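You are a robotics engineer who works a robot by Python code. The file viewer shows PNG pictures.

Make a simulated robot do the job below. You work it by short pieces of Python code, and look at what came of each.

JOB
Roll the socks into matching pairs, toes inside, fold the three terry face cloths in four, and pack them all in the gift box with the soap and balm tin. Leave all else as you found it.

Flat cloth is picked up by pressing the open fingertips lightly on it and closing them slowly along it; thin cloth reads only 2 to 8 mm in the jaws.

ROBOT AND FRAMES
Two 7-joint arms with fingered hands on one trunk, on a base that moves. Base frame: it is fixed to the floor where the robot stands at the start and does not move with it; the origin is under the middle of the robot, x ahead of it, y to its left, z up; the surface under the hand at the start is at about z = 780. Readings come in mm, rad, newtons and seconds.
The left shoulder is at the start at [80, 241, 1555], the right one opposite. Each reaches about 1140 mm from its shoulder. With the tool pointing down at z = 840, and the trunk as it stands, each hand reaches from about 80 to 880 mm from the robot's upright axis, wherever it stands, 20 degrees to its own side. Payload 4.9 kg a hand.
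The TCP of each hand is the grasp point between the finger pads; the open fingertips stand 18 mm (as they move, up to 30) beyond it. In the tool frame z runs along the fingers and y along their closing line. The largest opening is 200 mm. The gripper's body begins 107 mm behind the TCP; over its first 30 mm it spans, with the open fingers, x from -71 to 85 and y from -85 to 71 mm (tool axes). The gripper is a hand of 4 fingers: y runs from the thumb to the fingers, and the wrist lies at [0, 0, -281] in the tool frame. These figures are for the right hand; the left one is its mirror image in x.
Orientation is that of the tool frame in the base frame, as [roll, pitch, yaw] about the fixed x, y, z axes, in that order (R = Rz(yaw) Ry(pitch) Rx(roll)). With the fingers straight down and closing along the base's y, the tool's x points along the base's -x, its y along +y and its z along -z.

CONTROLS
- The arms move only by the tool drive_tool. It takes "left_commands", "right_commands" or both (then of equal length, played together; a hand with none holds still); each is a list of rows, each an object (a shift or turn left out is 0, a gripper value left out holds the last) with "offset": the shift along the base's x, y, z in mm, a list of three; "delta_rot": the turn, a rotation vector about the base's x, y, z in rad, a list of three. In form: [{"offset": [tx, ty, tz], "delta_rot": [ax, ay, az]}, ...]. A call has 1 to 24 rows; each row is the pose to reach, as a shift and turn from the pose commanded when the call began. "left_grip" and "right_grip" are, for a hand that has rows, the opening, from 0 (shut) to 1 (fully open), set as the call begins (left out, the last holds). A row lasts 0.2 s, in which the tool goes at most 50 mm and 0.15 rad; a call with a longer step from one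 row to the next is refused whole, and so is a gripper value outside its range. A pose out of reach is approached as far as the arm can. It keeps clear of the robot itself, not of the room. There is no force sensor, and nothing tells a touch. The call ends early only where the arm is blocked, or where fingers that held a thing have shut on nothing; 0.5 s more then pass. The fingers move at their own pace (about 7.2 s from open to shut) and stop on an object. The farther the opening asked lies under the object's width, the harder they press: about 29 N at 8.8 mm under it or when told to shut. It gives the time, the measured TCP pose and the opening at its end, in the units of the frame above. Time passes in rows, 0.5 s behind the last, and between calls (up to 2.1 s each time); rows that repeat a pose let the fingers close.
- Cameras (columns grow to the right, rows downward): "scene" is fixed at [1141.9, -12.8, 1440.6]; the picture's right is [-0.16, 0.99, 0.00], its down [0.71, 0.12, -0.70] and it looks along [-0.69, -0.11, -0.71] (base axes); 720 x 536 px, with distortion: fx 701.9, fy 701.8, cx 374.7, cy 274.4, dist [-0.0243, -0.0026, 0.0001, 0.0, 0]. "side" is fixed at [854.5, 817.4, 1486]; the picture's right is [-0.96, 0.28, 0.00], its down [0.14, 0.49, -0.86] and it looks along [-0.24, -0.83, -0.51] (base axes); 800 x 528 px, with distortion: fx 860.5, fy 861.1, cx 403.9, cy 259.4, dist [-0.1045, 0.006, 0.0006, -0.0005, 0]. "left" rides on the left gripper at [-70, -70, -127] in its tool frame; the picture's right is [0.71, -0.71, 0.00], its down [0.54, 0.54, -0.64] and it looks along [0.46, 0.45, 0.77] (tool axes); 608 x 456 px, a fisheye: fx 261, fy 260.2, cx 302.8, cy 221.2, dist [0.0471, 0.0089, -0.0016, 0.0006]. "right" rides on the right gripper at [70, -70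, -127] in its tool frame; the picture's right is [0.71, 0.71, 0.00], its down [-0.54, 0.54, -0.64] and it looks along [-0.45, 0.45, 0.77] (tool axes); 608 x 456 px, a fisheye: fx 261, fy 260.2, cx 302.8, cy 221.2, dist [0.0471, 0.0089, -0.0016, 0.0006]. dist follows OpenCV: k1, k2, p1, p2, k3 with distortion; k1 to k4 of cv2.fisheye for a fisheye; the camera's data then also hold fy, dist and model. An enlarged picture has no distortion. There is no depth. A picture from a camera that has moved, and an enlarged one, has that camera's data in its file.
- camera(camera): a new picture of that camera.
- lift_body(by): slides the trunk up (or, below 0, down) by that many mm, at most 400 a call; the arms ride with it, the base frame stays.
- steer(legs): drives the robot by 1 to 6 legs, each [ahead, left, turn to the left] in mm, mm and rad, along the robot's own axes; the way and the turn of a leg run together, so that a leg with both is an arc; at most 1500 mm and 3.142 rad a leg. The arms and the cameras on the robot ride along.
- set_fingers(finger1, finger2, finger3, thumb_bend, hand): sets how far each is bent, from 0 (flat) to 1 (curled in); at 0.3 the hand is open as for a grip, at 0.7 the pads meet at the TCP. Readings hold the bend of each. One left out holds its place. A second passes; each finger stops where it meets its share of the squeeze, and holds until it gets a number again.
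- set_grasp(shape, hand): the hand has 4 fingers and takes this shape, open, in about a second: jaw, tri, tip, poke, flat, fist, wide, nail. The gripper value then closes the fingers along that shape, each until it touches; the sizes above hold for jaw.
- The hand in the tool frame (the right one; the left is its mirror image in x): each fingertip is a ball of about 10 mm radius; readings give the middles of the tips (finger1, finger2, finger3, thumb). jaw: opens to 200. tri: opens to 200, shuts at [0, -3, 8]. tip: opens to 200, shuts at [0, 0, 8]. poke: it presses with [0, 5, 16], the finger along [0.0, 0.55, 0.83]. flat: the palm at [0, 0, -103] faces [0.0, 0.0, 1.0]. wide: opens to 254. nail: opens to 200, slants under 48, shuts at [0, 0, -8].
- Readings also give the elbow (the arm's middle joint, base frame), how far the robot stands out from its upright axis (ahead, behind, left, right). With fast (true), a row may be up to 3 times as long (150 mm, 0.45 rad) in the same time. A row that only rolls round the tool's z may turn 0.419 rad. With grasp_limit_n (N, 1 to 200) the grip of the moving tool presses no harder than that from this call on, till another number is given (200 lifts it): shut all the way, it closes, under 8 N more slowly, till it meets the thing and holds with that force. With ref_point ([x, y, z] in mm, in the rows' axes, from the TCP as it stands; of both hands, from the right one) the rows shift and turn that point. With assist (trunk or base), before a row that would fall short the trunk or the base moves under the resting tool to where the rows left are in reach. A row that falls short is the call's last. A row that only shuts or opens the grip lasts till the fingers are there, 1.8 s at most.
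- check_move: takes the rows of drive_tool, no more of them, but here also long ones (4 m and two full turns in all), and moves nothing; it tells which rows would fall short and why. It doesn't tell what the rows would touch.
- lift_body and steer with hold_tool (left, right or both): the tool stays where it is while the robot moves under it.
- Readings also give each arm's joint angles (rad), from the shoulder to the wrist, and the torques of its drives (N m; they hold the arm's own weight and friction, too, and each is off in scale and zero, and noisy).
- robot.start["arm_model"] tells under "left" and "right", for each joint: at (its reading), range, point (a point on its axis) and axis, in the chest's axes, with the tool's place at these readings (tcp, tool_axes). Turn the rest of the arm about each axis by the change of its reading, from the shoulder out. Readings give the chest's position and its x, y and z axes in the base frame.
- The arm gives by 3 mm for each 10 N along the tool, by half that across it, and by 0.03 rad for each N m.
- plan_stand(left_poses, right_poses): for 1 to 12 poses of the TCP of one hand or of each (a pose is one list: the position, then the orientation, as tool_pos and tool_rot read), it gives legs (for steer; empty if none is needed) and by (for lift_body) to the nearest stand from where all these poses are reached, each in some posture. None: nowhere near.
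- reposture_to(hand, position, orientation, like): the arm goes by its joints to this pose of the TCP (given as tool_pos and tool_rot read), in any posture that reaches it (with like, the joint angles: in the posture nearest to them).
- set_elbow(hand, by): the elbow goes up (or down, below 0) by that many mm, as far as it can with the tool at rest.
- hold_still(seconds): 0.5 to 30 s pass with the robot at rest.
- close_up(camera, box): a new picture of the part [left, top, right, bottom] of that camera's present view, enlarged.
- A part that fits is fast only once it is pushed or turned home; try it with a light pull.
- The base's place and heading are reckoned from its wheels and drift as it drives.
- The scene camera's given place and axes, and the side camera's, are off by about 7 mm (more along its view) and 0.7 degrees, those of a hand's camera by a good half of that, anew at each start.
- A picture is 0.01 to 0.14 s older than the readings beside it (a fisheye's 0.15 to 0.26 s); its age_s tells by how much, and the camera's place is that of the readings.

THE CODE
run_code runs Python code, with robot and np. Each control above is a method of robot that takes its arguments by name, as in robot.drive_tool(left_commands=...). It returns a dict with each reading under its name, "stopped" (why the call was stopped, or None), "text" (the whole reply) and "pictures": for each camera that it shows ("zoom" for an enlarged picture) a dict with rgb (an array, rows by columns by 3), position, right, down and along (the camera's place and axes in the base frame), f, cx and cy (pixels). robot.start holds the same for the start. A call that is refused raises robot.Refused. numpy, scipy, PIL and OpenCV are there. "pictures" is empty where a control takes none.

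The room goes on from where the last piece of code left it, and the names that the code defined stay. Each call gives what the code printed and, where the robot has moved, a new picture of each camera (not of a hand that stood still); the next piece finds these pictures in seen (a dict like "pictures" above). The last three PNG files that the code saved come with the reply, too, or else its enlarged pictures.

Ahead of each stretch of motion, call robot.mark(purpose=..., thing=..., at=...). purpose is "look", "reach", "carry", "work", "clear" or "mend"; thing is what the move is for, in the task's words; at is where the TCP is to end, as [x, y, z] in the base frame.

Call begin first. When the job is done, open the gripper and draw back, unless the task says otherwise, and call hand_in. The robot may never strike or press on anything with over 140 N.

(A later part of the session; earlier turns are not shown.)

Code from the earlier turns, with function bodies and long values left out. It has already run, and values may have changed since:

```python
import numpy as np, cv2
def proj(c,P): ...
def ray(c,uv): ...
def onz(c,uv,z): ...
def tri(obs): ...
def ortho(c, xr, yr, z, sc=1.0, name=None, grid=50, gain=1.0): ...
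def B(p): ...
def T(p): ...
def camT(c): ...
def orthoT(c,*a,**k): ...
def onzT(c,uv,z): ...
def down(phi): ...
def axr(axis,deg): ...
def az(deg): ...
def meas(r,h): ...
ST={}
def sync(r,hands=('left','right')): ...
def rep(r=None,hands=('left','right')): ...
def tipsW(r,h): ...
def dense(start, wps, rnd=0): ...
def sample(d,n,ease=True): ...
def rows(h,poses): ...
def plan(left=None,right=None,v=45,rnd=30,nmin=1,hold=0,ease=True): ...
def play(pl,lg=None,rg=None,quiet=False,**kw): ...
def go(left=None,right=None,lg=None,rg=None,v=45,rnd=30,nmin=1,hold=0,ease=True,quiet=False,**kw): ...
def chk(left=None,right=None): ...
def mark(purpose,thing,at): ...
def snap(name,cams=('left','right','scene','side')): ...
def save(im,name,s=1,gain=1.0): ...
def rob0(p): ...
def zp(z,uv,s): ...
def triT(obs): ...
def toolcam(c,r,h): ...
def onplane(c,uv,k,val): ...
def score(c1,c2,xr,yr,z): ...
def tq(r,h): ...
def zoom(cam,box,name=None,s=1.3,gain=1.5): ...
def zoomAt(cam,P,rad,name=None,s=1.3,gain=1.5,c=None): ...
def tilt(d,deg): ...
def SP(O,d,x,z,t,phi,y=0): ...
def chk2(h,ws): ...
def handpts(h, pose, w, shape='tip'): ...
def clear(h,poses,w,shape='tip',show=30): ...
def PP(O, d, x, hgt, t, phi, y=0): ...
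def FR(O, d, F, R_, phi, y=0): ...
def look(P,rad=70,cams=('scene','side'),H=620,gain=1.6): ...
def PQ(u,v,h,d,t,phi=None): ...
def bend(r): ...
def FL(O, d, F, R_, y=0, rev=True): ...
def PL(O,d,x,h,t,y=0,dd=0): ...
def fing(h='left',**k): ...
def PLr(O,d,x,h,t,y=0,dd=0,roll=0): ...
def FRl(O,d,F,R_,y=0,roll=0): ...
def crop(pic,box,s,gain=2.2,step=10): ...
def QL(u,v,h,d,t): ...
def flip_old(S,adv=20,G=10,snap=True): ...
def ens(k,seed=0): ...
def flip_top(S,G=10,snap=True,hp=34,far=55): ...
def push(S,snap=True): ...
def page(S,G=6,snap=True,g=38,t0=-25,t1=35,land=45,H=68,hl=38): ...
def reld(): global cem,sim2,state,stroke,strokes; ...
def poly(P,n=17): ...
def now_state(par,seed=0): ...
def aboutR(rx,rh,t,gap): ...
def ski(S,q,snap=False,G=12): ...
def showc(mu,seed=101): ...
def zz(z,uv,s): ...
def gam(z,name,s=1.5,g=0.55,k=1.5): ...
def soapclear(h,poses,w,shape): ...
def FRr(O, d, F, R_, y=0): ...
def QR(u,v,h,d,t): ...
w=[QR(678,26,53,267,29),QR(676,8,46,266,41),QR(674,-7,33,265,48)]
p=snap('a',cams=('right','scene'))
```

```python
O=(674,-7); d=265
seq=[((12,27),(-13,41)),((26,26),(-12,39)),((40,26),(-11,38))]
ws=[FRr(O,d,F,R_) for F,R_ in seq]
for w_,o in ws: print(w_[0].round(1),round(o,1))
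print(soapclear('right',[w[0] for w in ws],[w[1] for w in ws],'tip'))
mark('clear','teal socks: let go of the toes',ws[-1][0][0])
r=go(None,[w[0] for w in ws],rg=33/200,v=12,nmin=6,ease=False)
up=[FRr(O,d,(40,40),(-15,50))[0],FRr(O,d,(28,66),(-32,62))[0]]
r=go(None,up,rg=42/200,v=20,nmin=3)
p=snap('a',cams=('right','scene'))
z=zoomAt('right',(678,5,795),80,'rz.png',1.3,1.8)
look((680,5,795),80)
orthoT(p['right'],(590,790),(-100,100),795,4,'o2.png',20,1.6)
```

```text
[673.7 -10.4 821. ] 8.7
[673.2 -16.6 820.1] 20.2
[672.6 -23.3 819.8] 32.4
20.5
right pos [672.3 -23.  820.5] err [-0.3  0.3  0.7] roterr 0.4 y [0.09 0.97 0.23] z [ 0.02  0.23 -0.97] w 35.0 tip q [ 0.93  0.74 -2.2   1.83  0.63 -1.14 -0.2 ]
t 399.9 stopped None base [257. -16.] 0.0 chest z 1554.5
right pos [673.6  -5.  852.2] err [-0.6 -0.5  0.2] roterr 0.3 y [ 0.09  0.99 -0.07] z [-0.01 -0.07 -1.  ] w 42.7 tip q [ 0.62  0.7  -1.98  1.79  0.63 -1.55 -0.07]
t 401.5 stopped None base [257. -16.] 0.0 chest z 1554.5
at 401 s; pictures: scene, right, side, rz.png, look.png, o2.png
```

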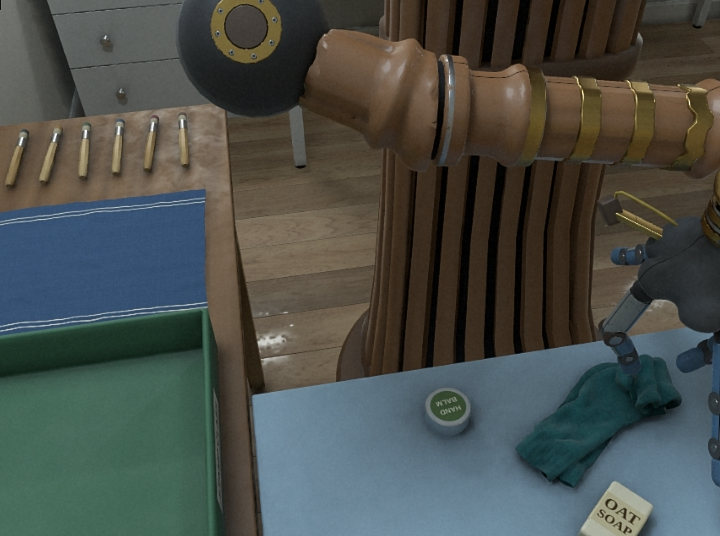

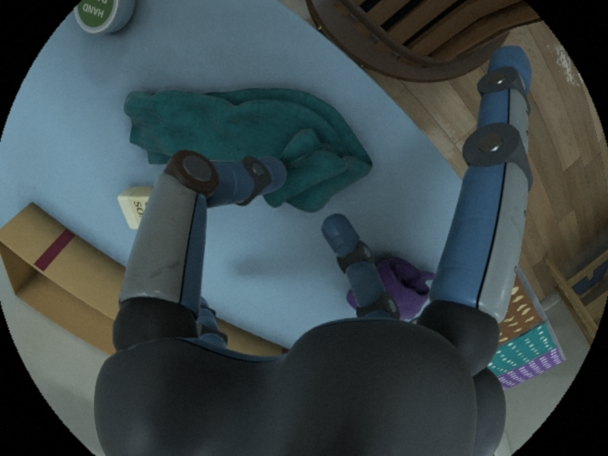

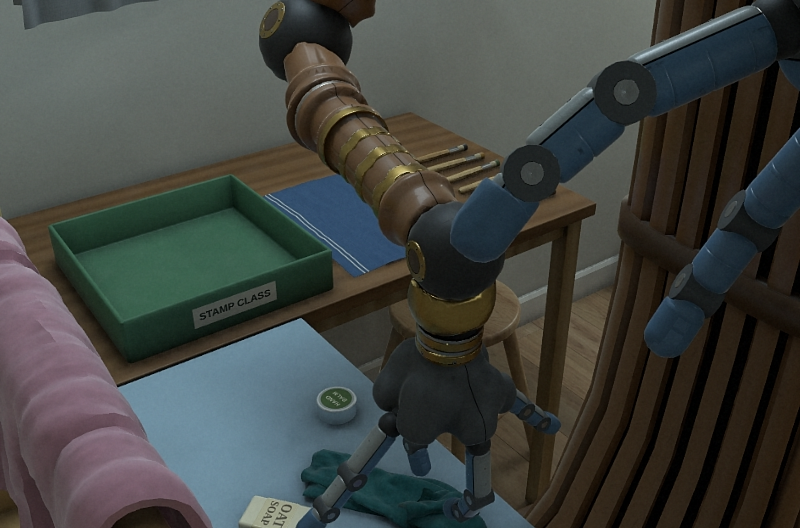

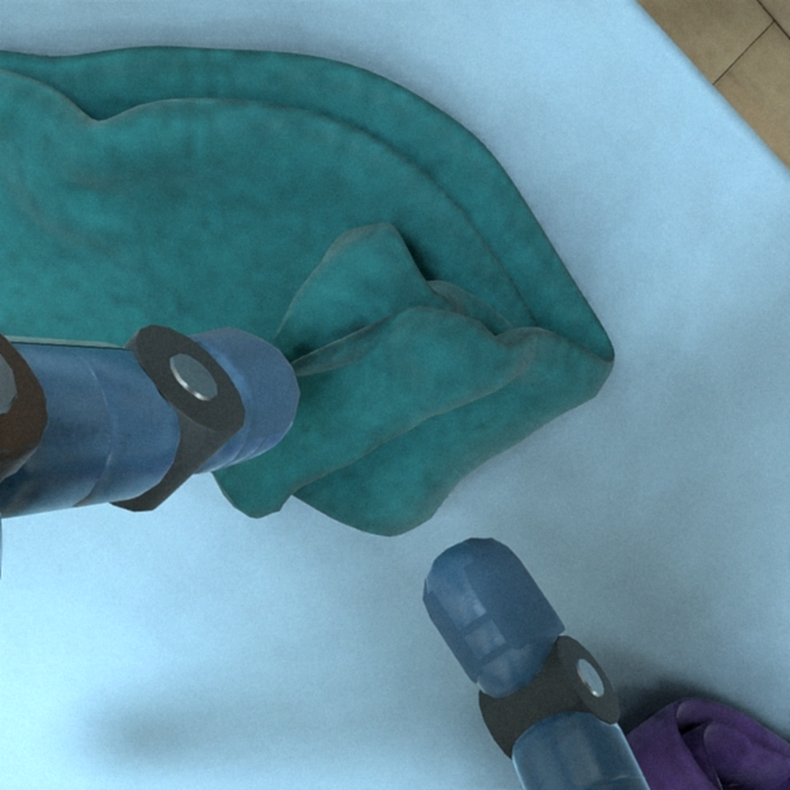

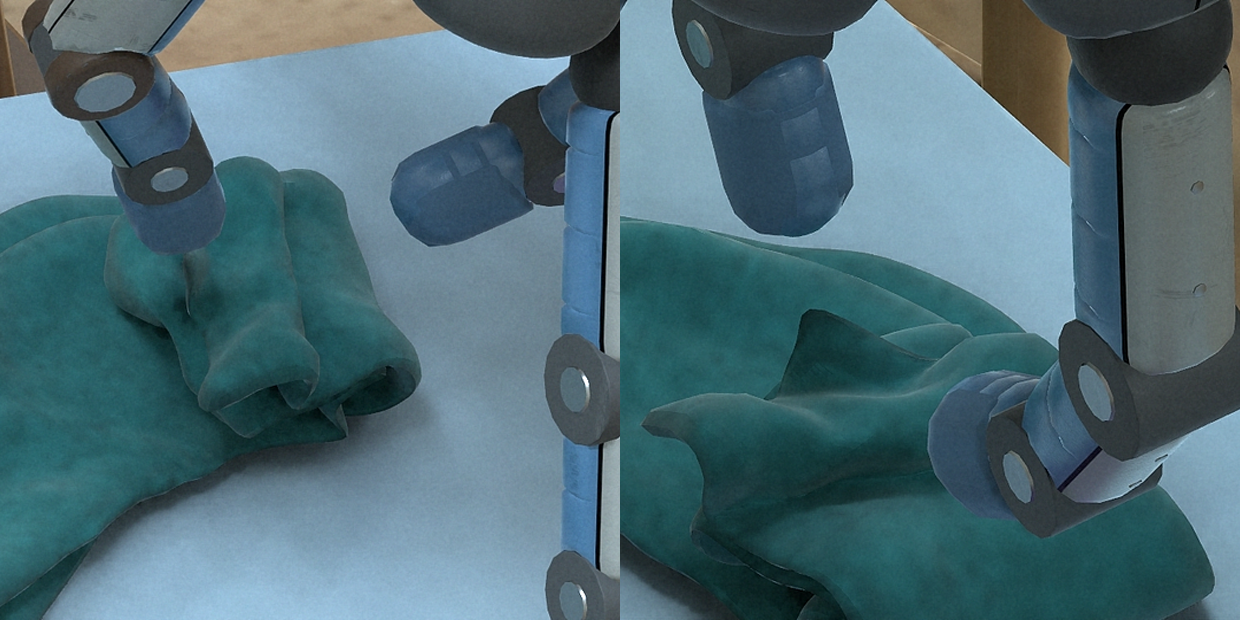

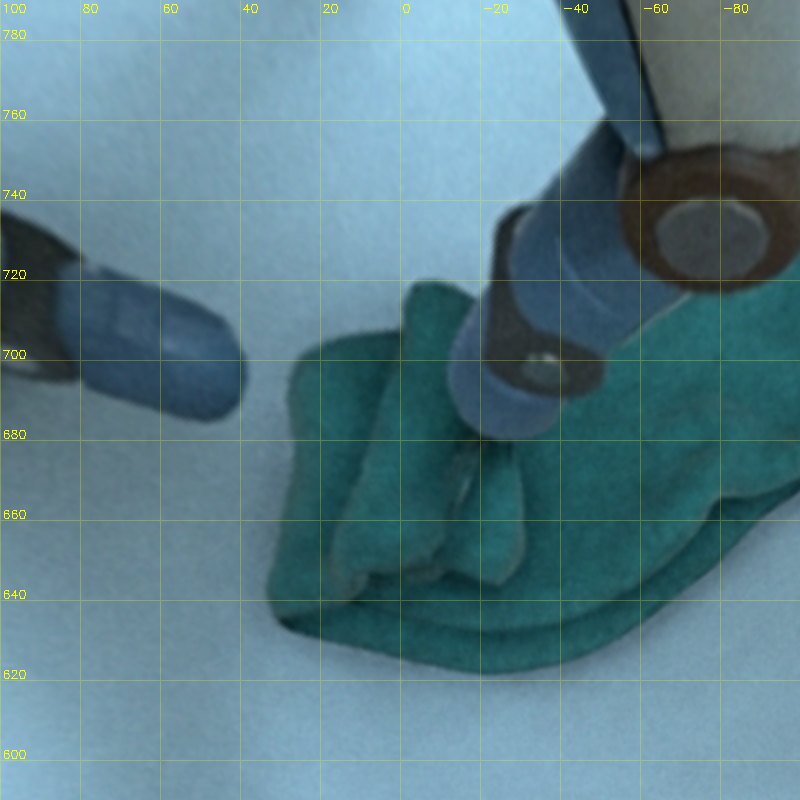

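```python
O=(672,28); d=270
s0=FRr(O,d,(46,50),(-17,36)); s1=FRr(O,d,(44,28),(-15,10.6))
cl=[FRr(O,d,(43.3,27.3),(-6,10.8)),FRr(O,d,(42.6,26.5),(3,11.2)),FRr(O,d,(42,25.8),(12,12.4)),FRr(O,d,(41,25),(21,14.5))]
print([round(x[1],1) for x in [s0,s1]+cl])
P_=[x[0] for x in [s0,s1]+cl]; W_=[x[1] for x in [s0,s1]+cl]
print(clear('right',P_,W_,'tip'), soapclear('right',P_,W_,'tip'))
mark('reach','teal socks: the folded toe end',s1[0][0])
r=go(None,[s0[0],s1[0]],v=22,nmin=5)
print(tipsW(r,'right'))
p=snap('a',cams=('right',))
z=zoomAt('right',(675,10,795),70,'rz.png',1.3,1.8)
look((680,10,795),80)
```

```text
[np.float64(44.5), np.float64(41.5), np.float64(32.0), np.float64(22.5), np.float64(12.9), np.float64(2.6)]
clear {'purple': (16.6, 1, 1), 'table': (0.1, 1, 1)}
None 55.6
right pos [671.2  15.4 807.4] err [-0.8 -0.4  0.4] roterr 0.3 y [-0.    0.96 -0.28] z [-0.   -0.28 -0.96] w 42.7 tip q [ 0.3   0.67 -1.86  1.53  0.63 -1.64 -0.1 ]
t 402.9 stopped None base [256. -16.] 0.0 chest z 1554.5
[[527.9  17.8 819.1]
 [671.2  42.5 791. ]
 [814.9  19.1 817. ]
 [671.6 -16.6 808. ]]
at 403 s; pictures: scene, right, side, rz.png, look.png
```

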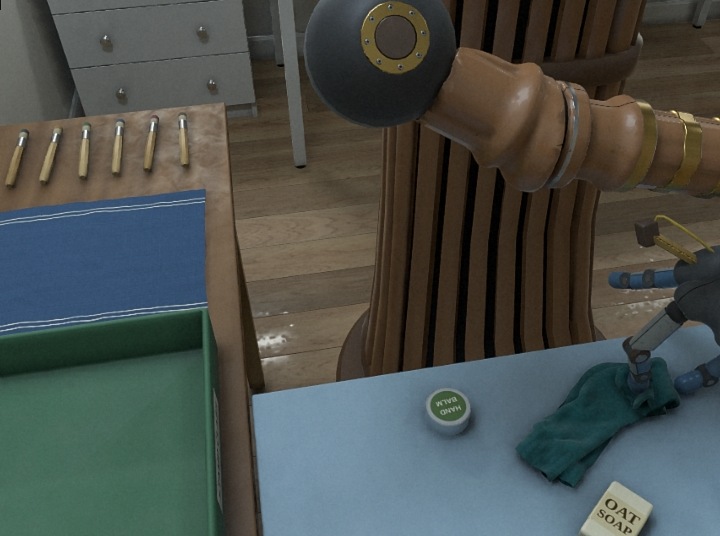

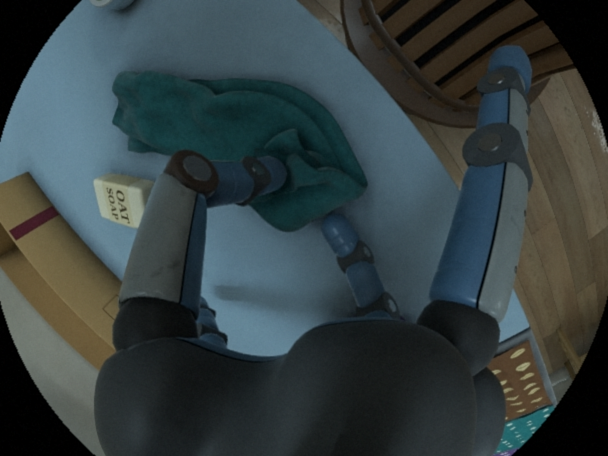

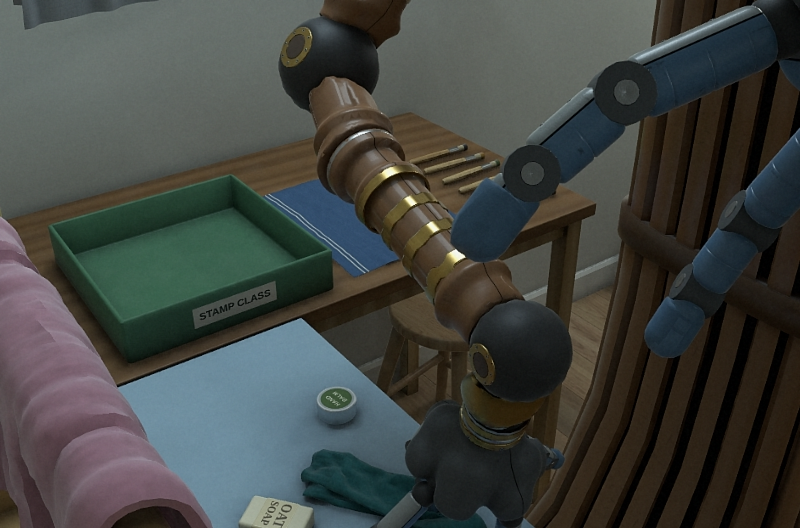

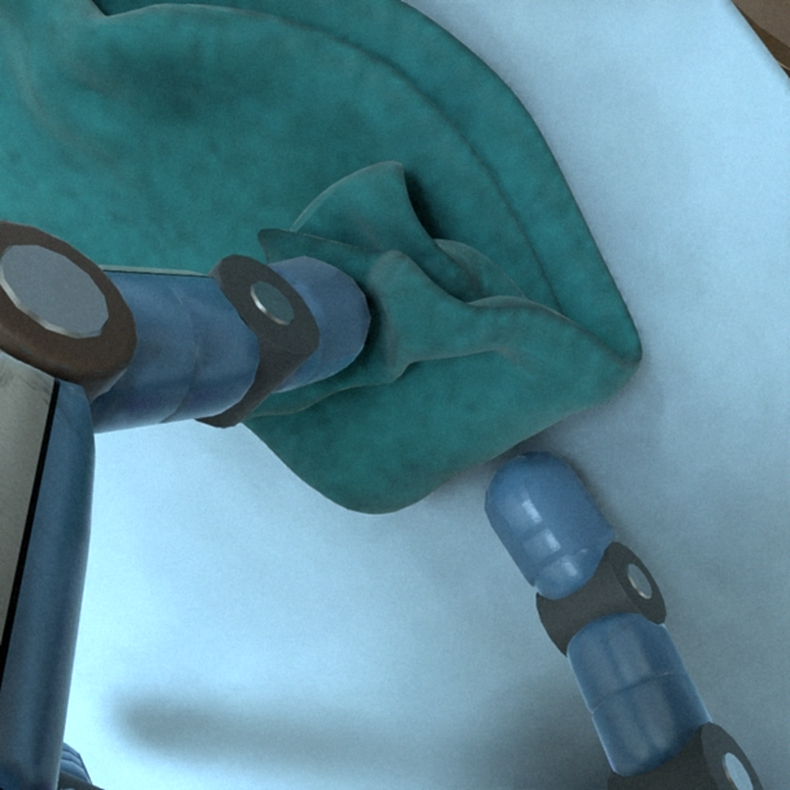

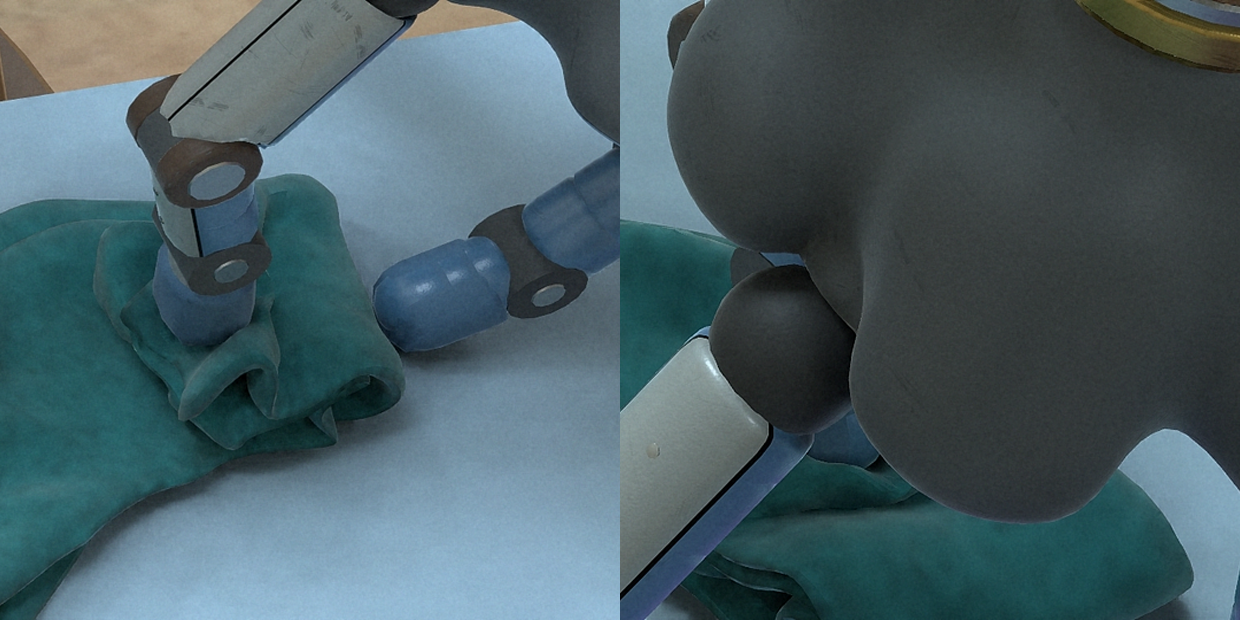

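```python
mark('work','teal socks: scoop the packet',cl[-1][0][0])
r=go(None,[c[0] for c in cl],rg=0,v=3,nmin=8,ease=False,hold=2,grasp_limit_n=10) if False else None
pl=plan(None,[c[0] for c in cl],v=45,nmin=8,ease=False,hold=2)
print(len(pl['right']) if isinstance(pl,dict) else [len(x) if x is not None else None for x in pl])
r=play(pl,rg=0,grasp_limit_n=10)
print(tipsW(r,'right'))
p=snap('a',cams=('right',))
z=zoomAt('right',(675,0,795),70,'rz.png',1.3,1.8)
look((680,0,795),80)
```

```text
10
right pos [6.713e+02 8.000e-01 8.076e+02] err [-0.7  0.1  0.8] roterr 0.2 y [ 0.    0.89 -0.46] z [ 0.   -0.46 -0.89] w 0.0 tip q [ 0.14  0.68 -1.79  1.4   0.65 -1.78 -0.08]
t 405.3 stopped None base [256. -16.] 0.0 chest z 1554.5
[[ 5.430e+02  5.000e-01  8.061e+02]
 [ 6.706e+02  5.400e+00  7.924e+02]
 [ 8.022e+02  1.500e+00  8.092e+02]
 [ 6.711e+02 -1.610e+01  8.050e+02]]
at 405 s; pictures: scene, right, side, rz.png, look.png
```

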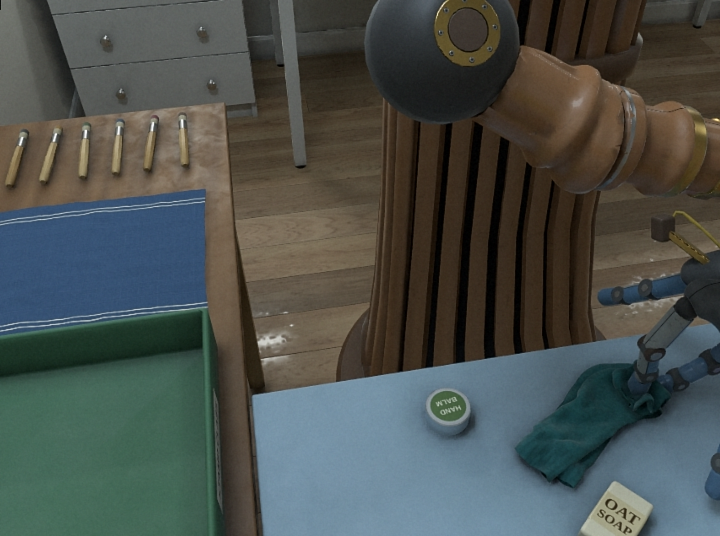

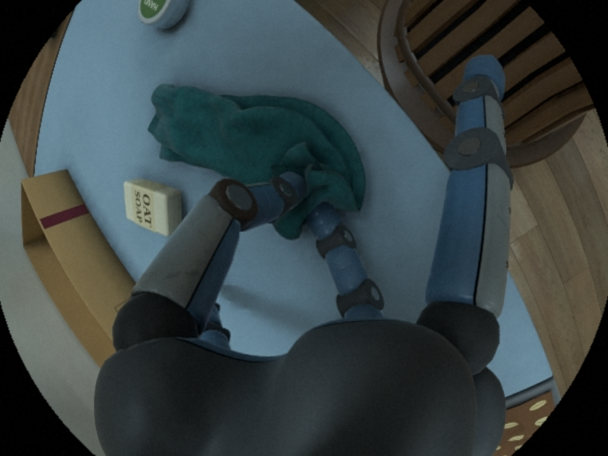

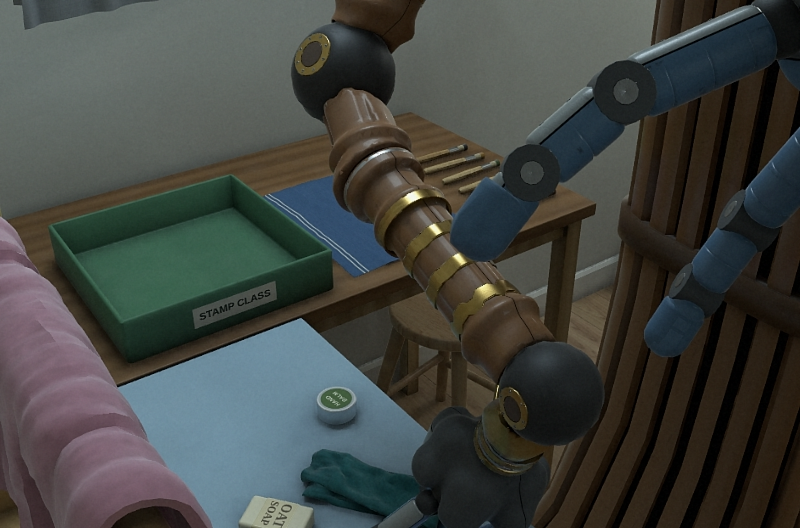

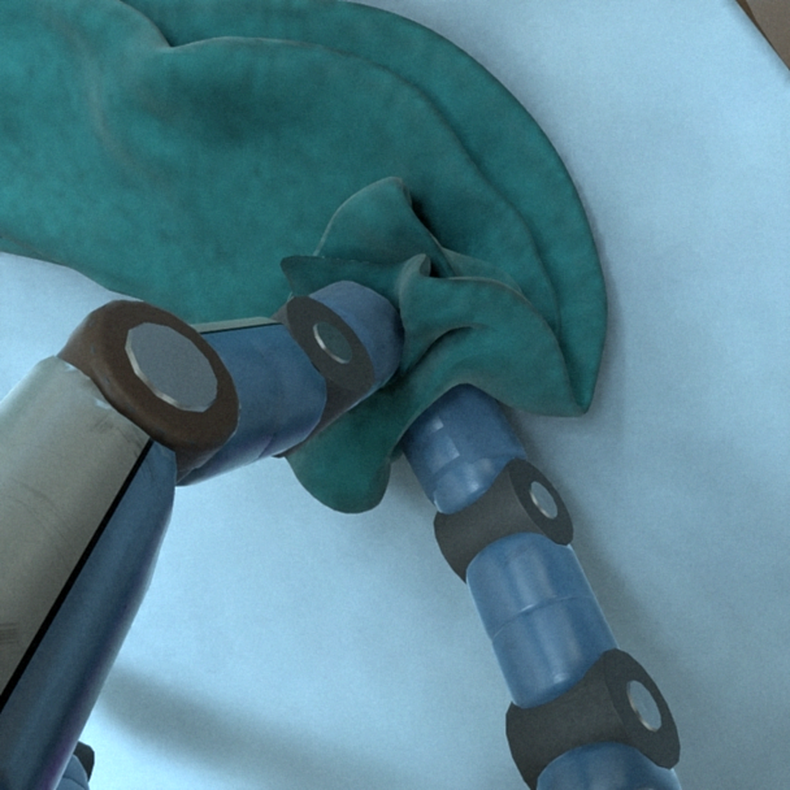

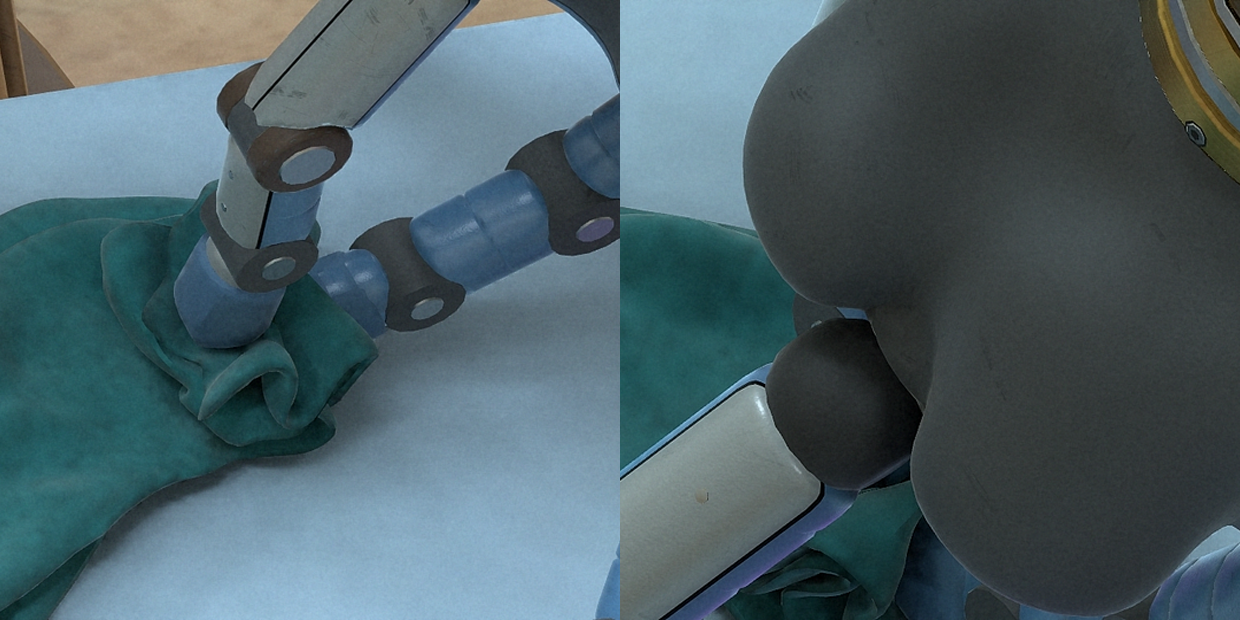

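```python
w=[QR(670,-1,34,272,-14),QR(668,10,54,277,8),QR(666,22,68,283,30),QR(666,22,70,288,44)]
print(clear('right',w,0,'tip'), soapclear('right',w,0,'tip'))
print(chk2('right',w))
mark('work','teal socks: turn the roll over',w[-1][0])
r=go(None,w,v=25,nmin=8)
p=snap('a',cams=('right','scene'))
z=zoomAt('right',(675,0,815),100,'rz.png',1.3,1.8)
look((690,-30,800),130)
orthoT(p['right'],(590,830),(-180,100),788,3,'o2.png',20,1.6)
```

```text
clear {'table': (21.1, 0, 1)}
None 61.4
right ['every row is in reach']
None
right pos [667.5  16.8 856.2] err [-0.2  0.1  0.4] roterr 0.2 y [-0.22  0.68  0.7 ] z [-0.21  0.66 -0.72] w 0.0 tip q [ 1.01  0.79 -2.17  1.68  1.42 -0.81 -1.22]
t 409.5 stopped None base [257. -16.] 0.0 chest z 1554.5
at 409 s; pictures: scene, right, side, rz.png, look.png, o2.png
```

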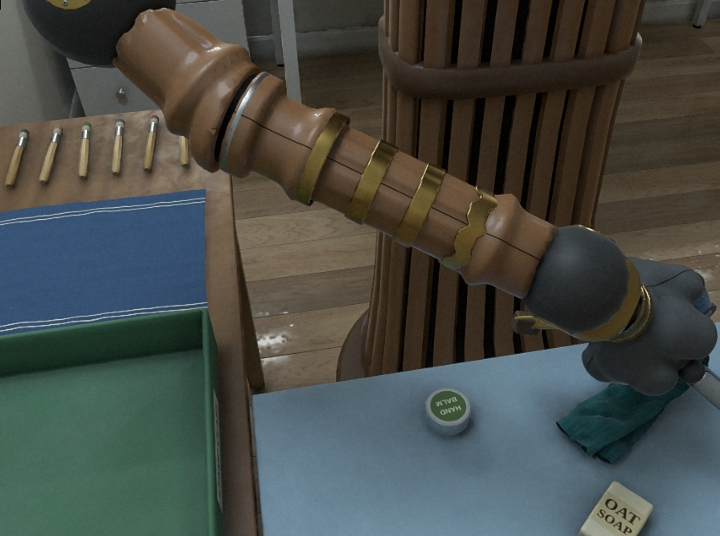

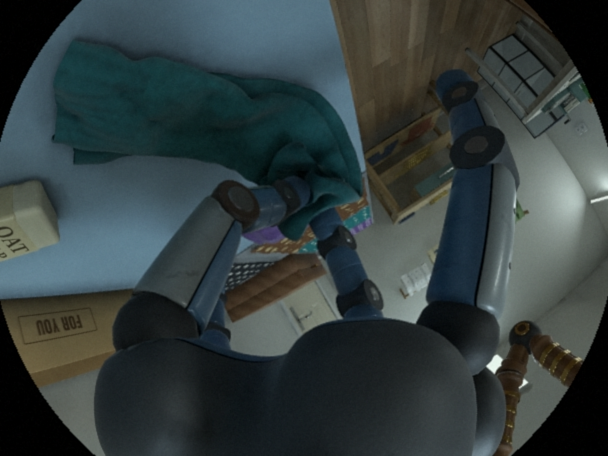

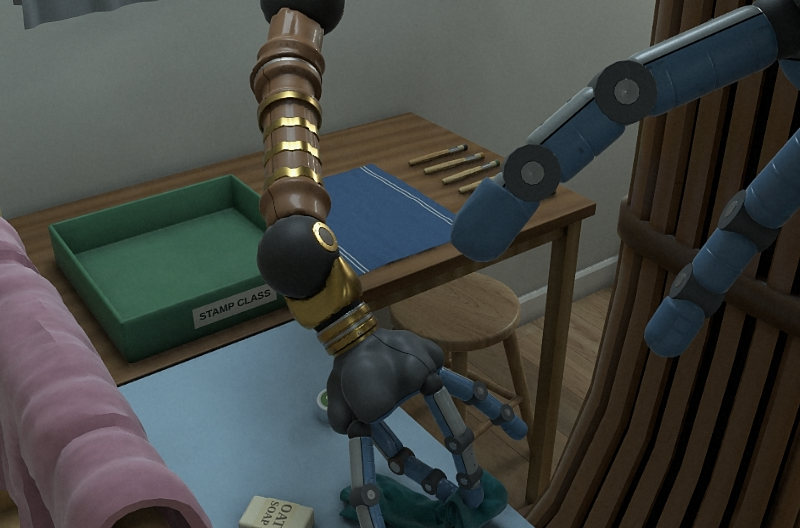

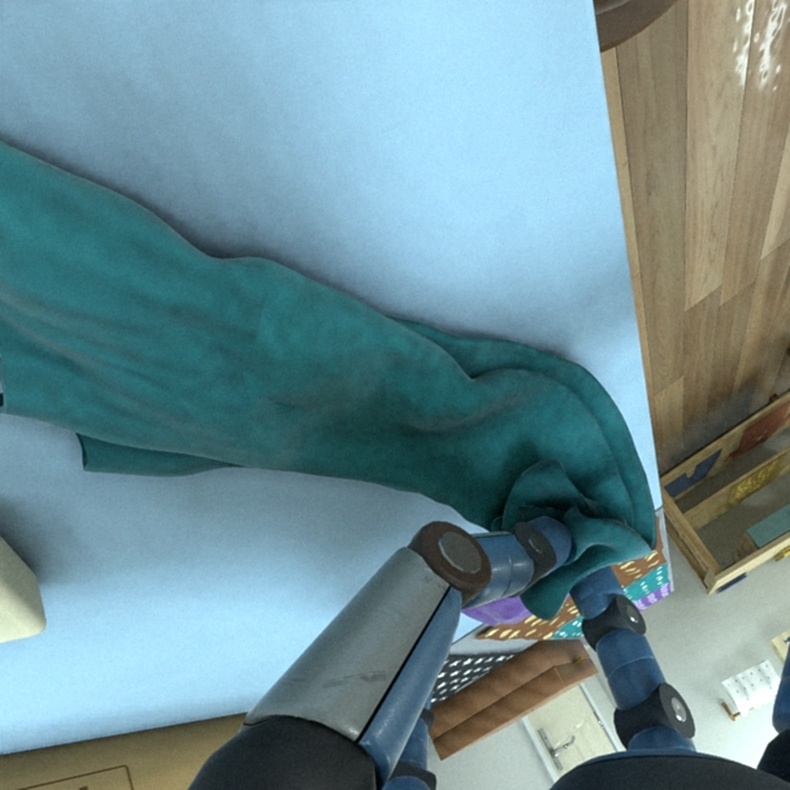

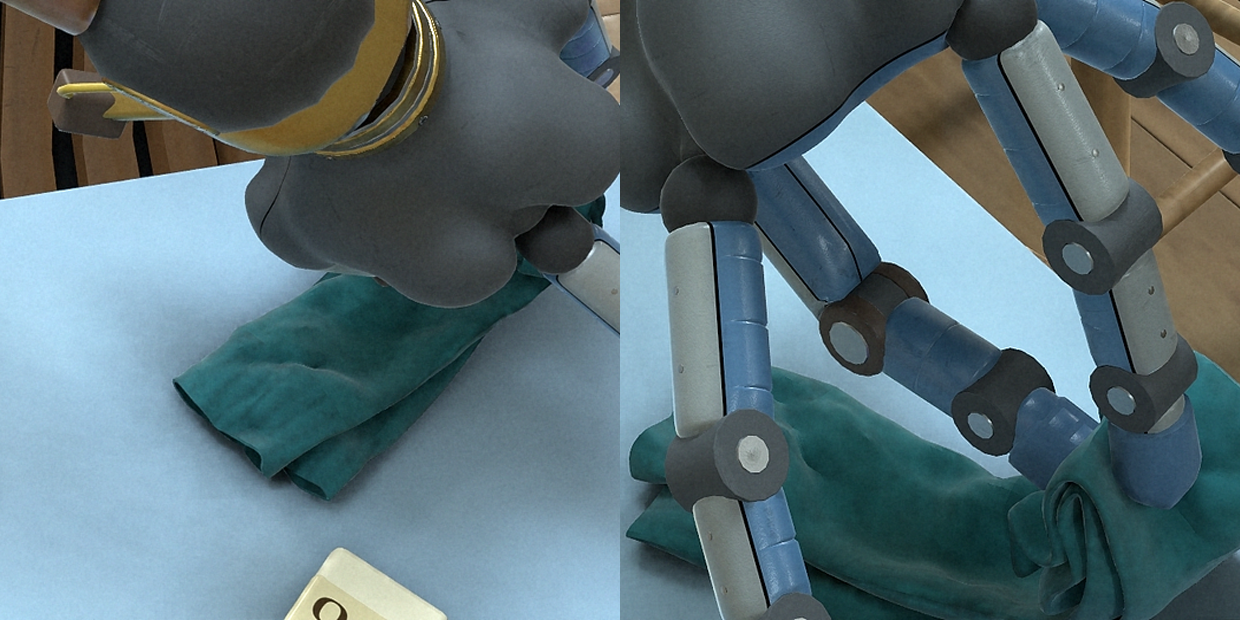

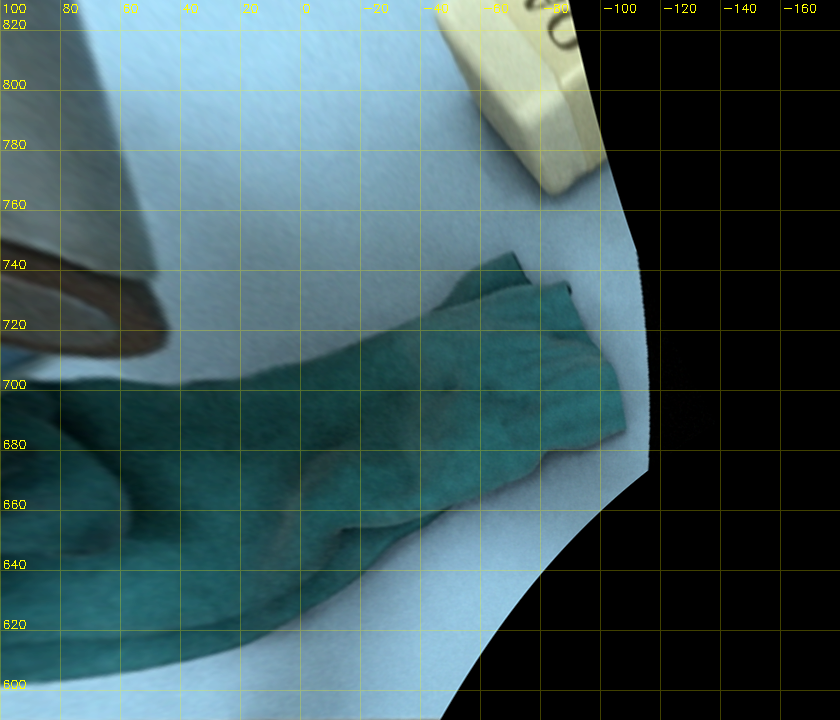

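```python
O=(666,22); d=292
w=[PL(O,d,14,65,48,dd=-2),PL(O,d,27,55,50),PL(O,d,34,45,51,dd=1)]
print(clear('right',w,0,'tip'), soapclear('right',w,0,'tip'))
print(chk2('right',w))
mark('work','teal socks: turn the roll over',w[-1][0])
r=go(None,w,v=20,nmin=5)
p=snap('a',cams=('right','scene'))
z=zoomAt('right',(675,0,805),100,'rz.png',1.3,1.8)
look((680,-10,800),90)
orthoT(p['right'],(590,830),(-180,100),788,3,'o2.png',20,1.6)
```

```text
clear {'table': (21.8, 2, 3)}
None 38.4
right ['every row is in reach']
None
right pos [680.2 -15.1 830.9] err [-1.   0.2  0.9] roterr 0.2 y [-0.24  0.58  0.78] z [-0.3   0.72 -0.63] w 0.0 tip q [ 1.03  0.73 -2.1   1.47  1.7  -0.94 -1.63]
t 410.7 stopped None base [257. -16.] 0.0 chest z 1554.9
at 411 s; pictures: scene, right, side, rz.png, look.png, o2.png
```

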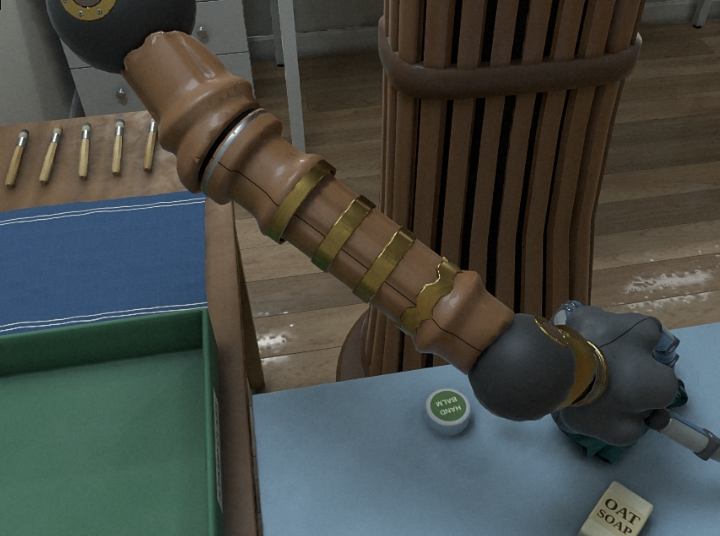

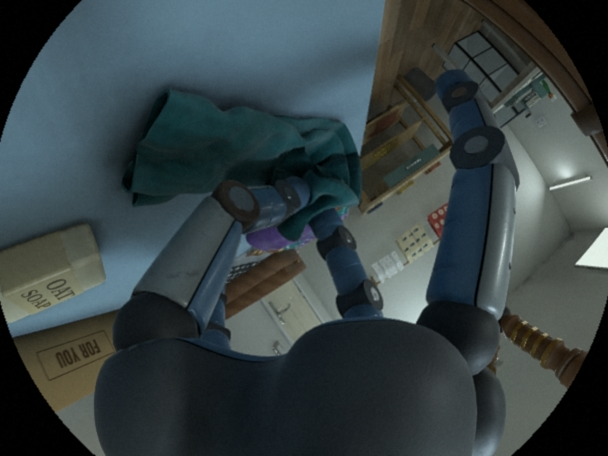

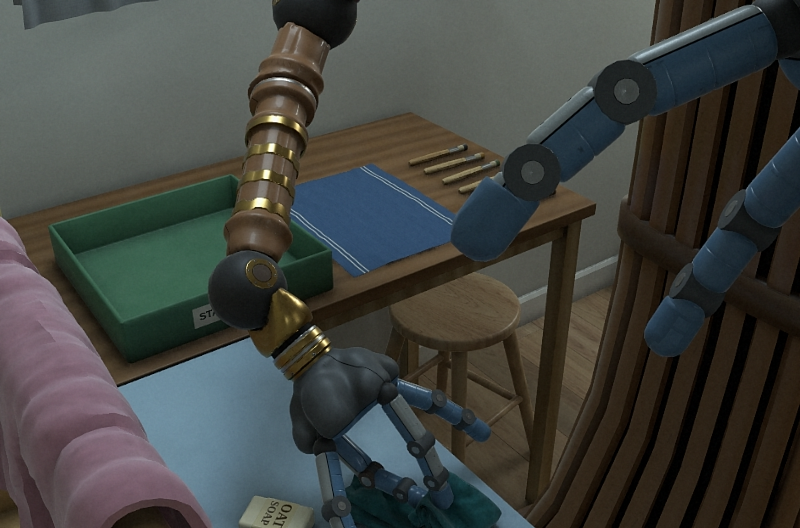

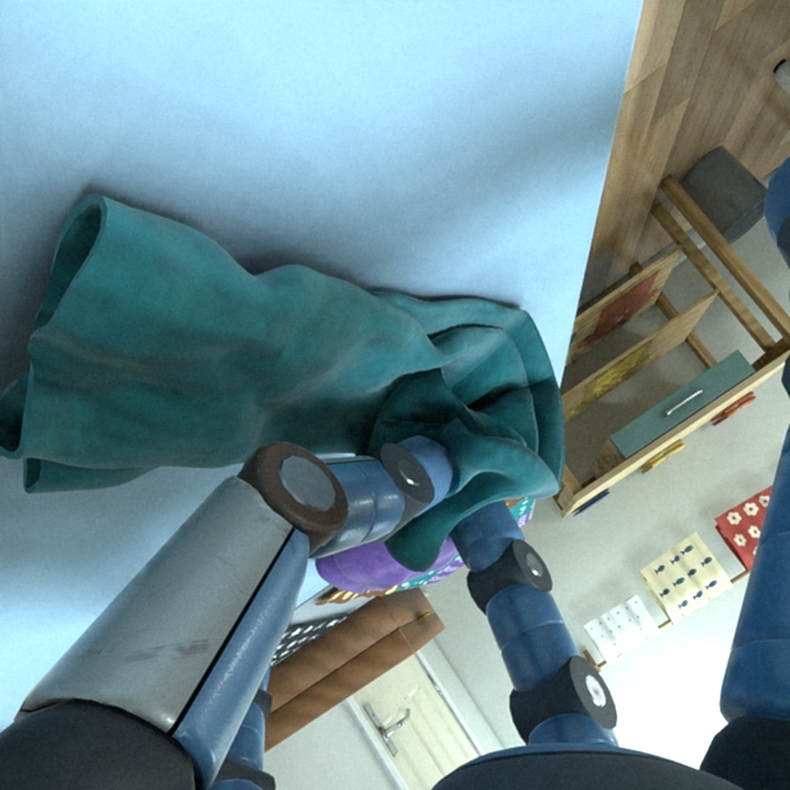

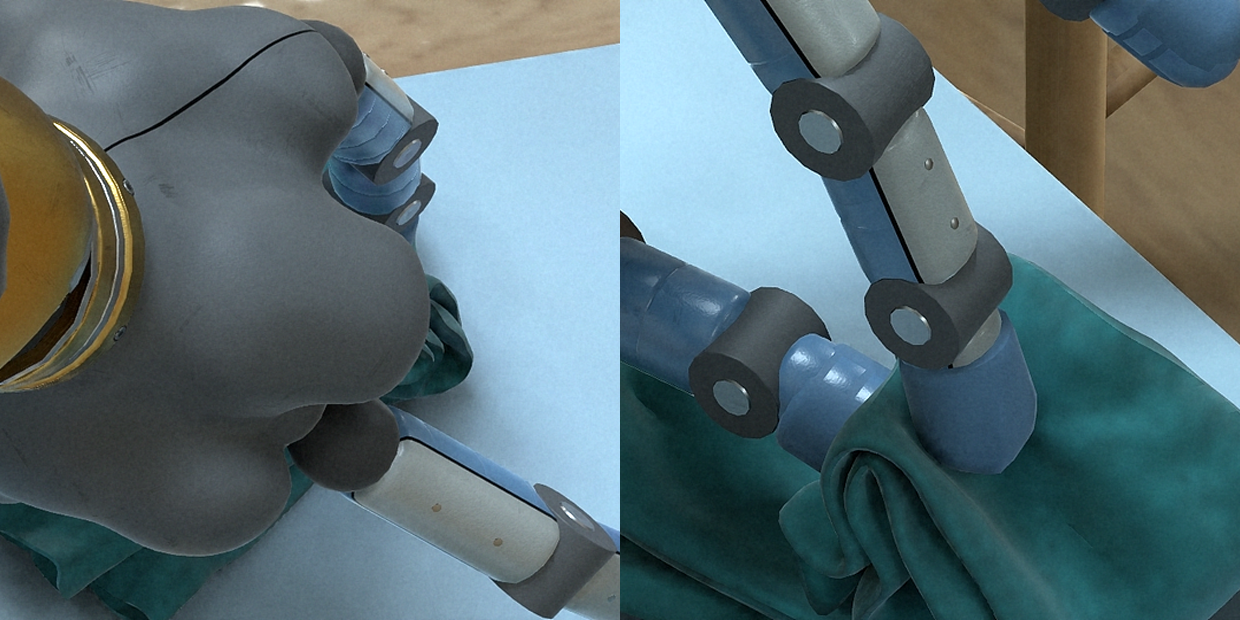

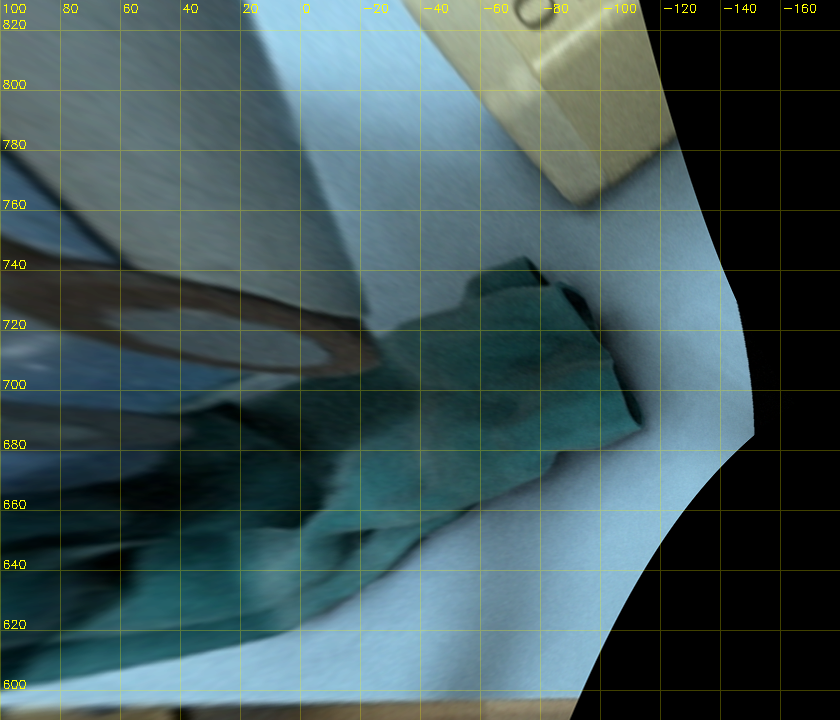

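```python
w=[PL(O,d,42,38,51,dd=1)]
mark('work','teal socks: turn the roll over',w[-1][0])
O2=np.array(O)+42*az(d)[:2]; d2=293
seq=[((13,28),(-9,43)),((24,27),(-8,40)),((36,27),(-7,38)),((48,27),(-6,37))]
ws=[FRr(O2,d2,F,R_) for F,R_ in seq]
print([round(x[1],1) for x in ws]); print(clear('right',[x[0] for x in ws],[x[1] for x in ws],'tip'),soapclear('right',[x[0] for x in ws],[x[1] for x in ws],'tip'))
r=go(None,w,v=8,nmin=2)
mark('clear','teal socks: let go of the roll',ws[-1][0][0])
r=go(None,[x[0] for x in ws],rg=35/200,v=12,nmin=6,ease=False)
up=[FRr(O2,d2,(48,42),(-10,50))[0],FRr(O2,d2,(30,70),(-38,66))[0]]
r=go(None,up,rg=50/200,v=20,nmin=4)
p=snap('a',cams=('right','scene'))
z=zoomAt('right',(678,-10,795),90,'rz.png',1.3,1.8)
look((680,-15,795),90)
orthoT(p['right'],(590,790),(-130,70),800,4,'o2.png',20,1.6)
```

```text
[np.float64(6.6), np.float64(14.5), np.float64(24.4), np.float64(34.9)]
clear {'table': (16.5, 1, 3)}
None 43.5
right pos [683.9 -22.9 823.6] err [-0.3 -0.3  0.6] roterr 0.4 y [-0.24  0.58  0.78] z [-0.3   0.72 -0.63] w 0.0 tip q [ 1.03  0.72 -2.09  1.44  1.72 -0.95 -1.68]
t 411.8 stopped None base [256. -16.] 0.0 chest z 1554.9
right pos [690.3 -38.2 820.1] err [-0.2 -0.6  0.2] roterr 0.5 y [-0.38  0.91  0.19] z [-0.07  0.17 -0.98] w 35.0 tip q [ 0.72  0.91 -2.18  1.75  0.87 -1.08 -0.62]
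t 416.2 stopped None base [257. -16.] 0.0 chest z 1555.5
right pos [679.3 -13.1 856.3] err [-0.7 -0.3  0.3] roterr 0.3 y [-0.39  0.92 -0.06] z [ 0.03 -0.05 -1.  ] w 50.3 tip q [ 0.52  0.9  -2.1   1.82  0.74 -1.39 -0.38]
t 417.7 stopped None base [257. -16.] 0.0 chest z 1555.5
at 418 s; pictures: scene, right, side, rz.png, look.png, o2.png
```

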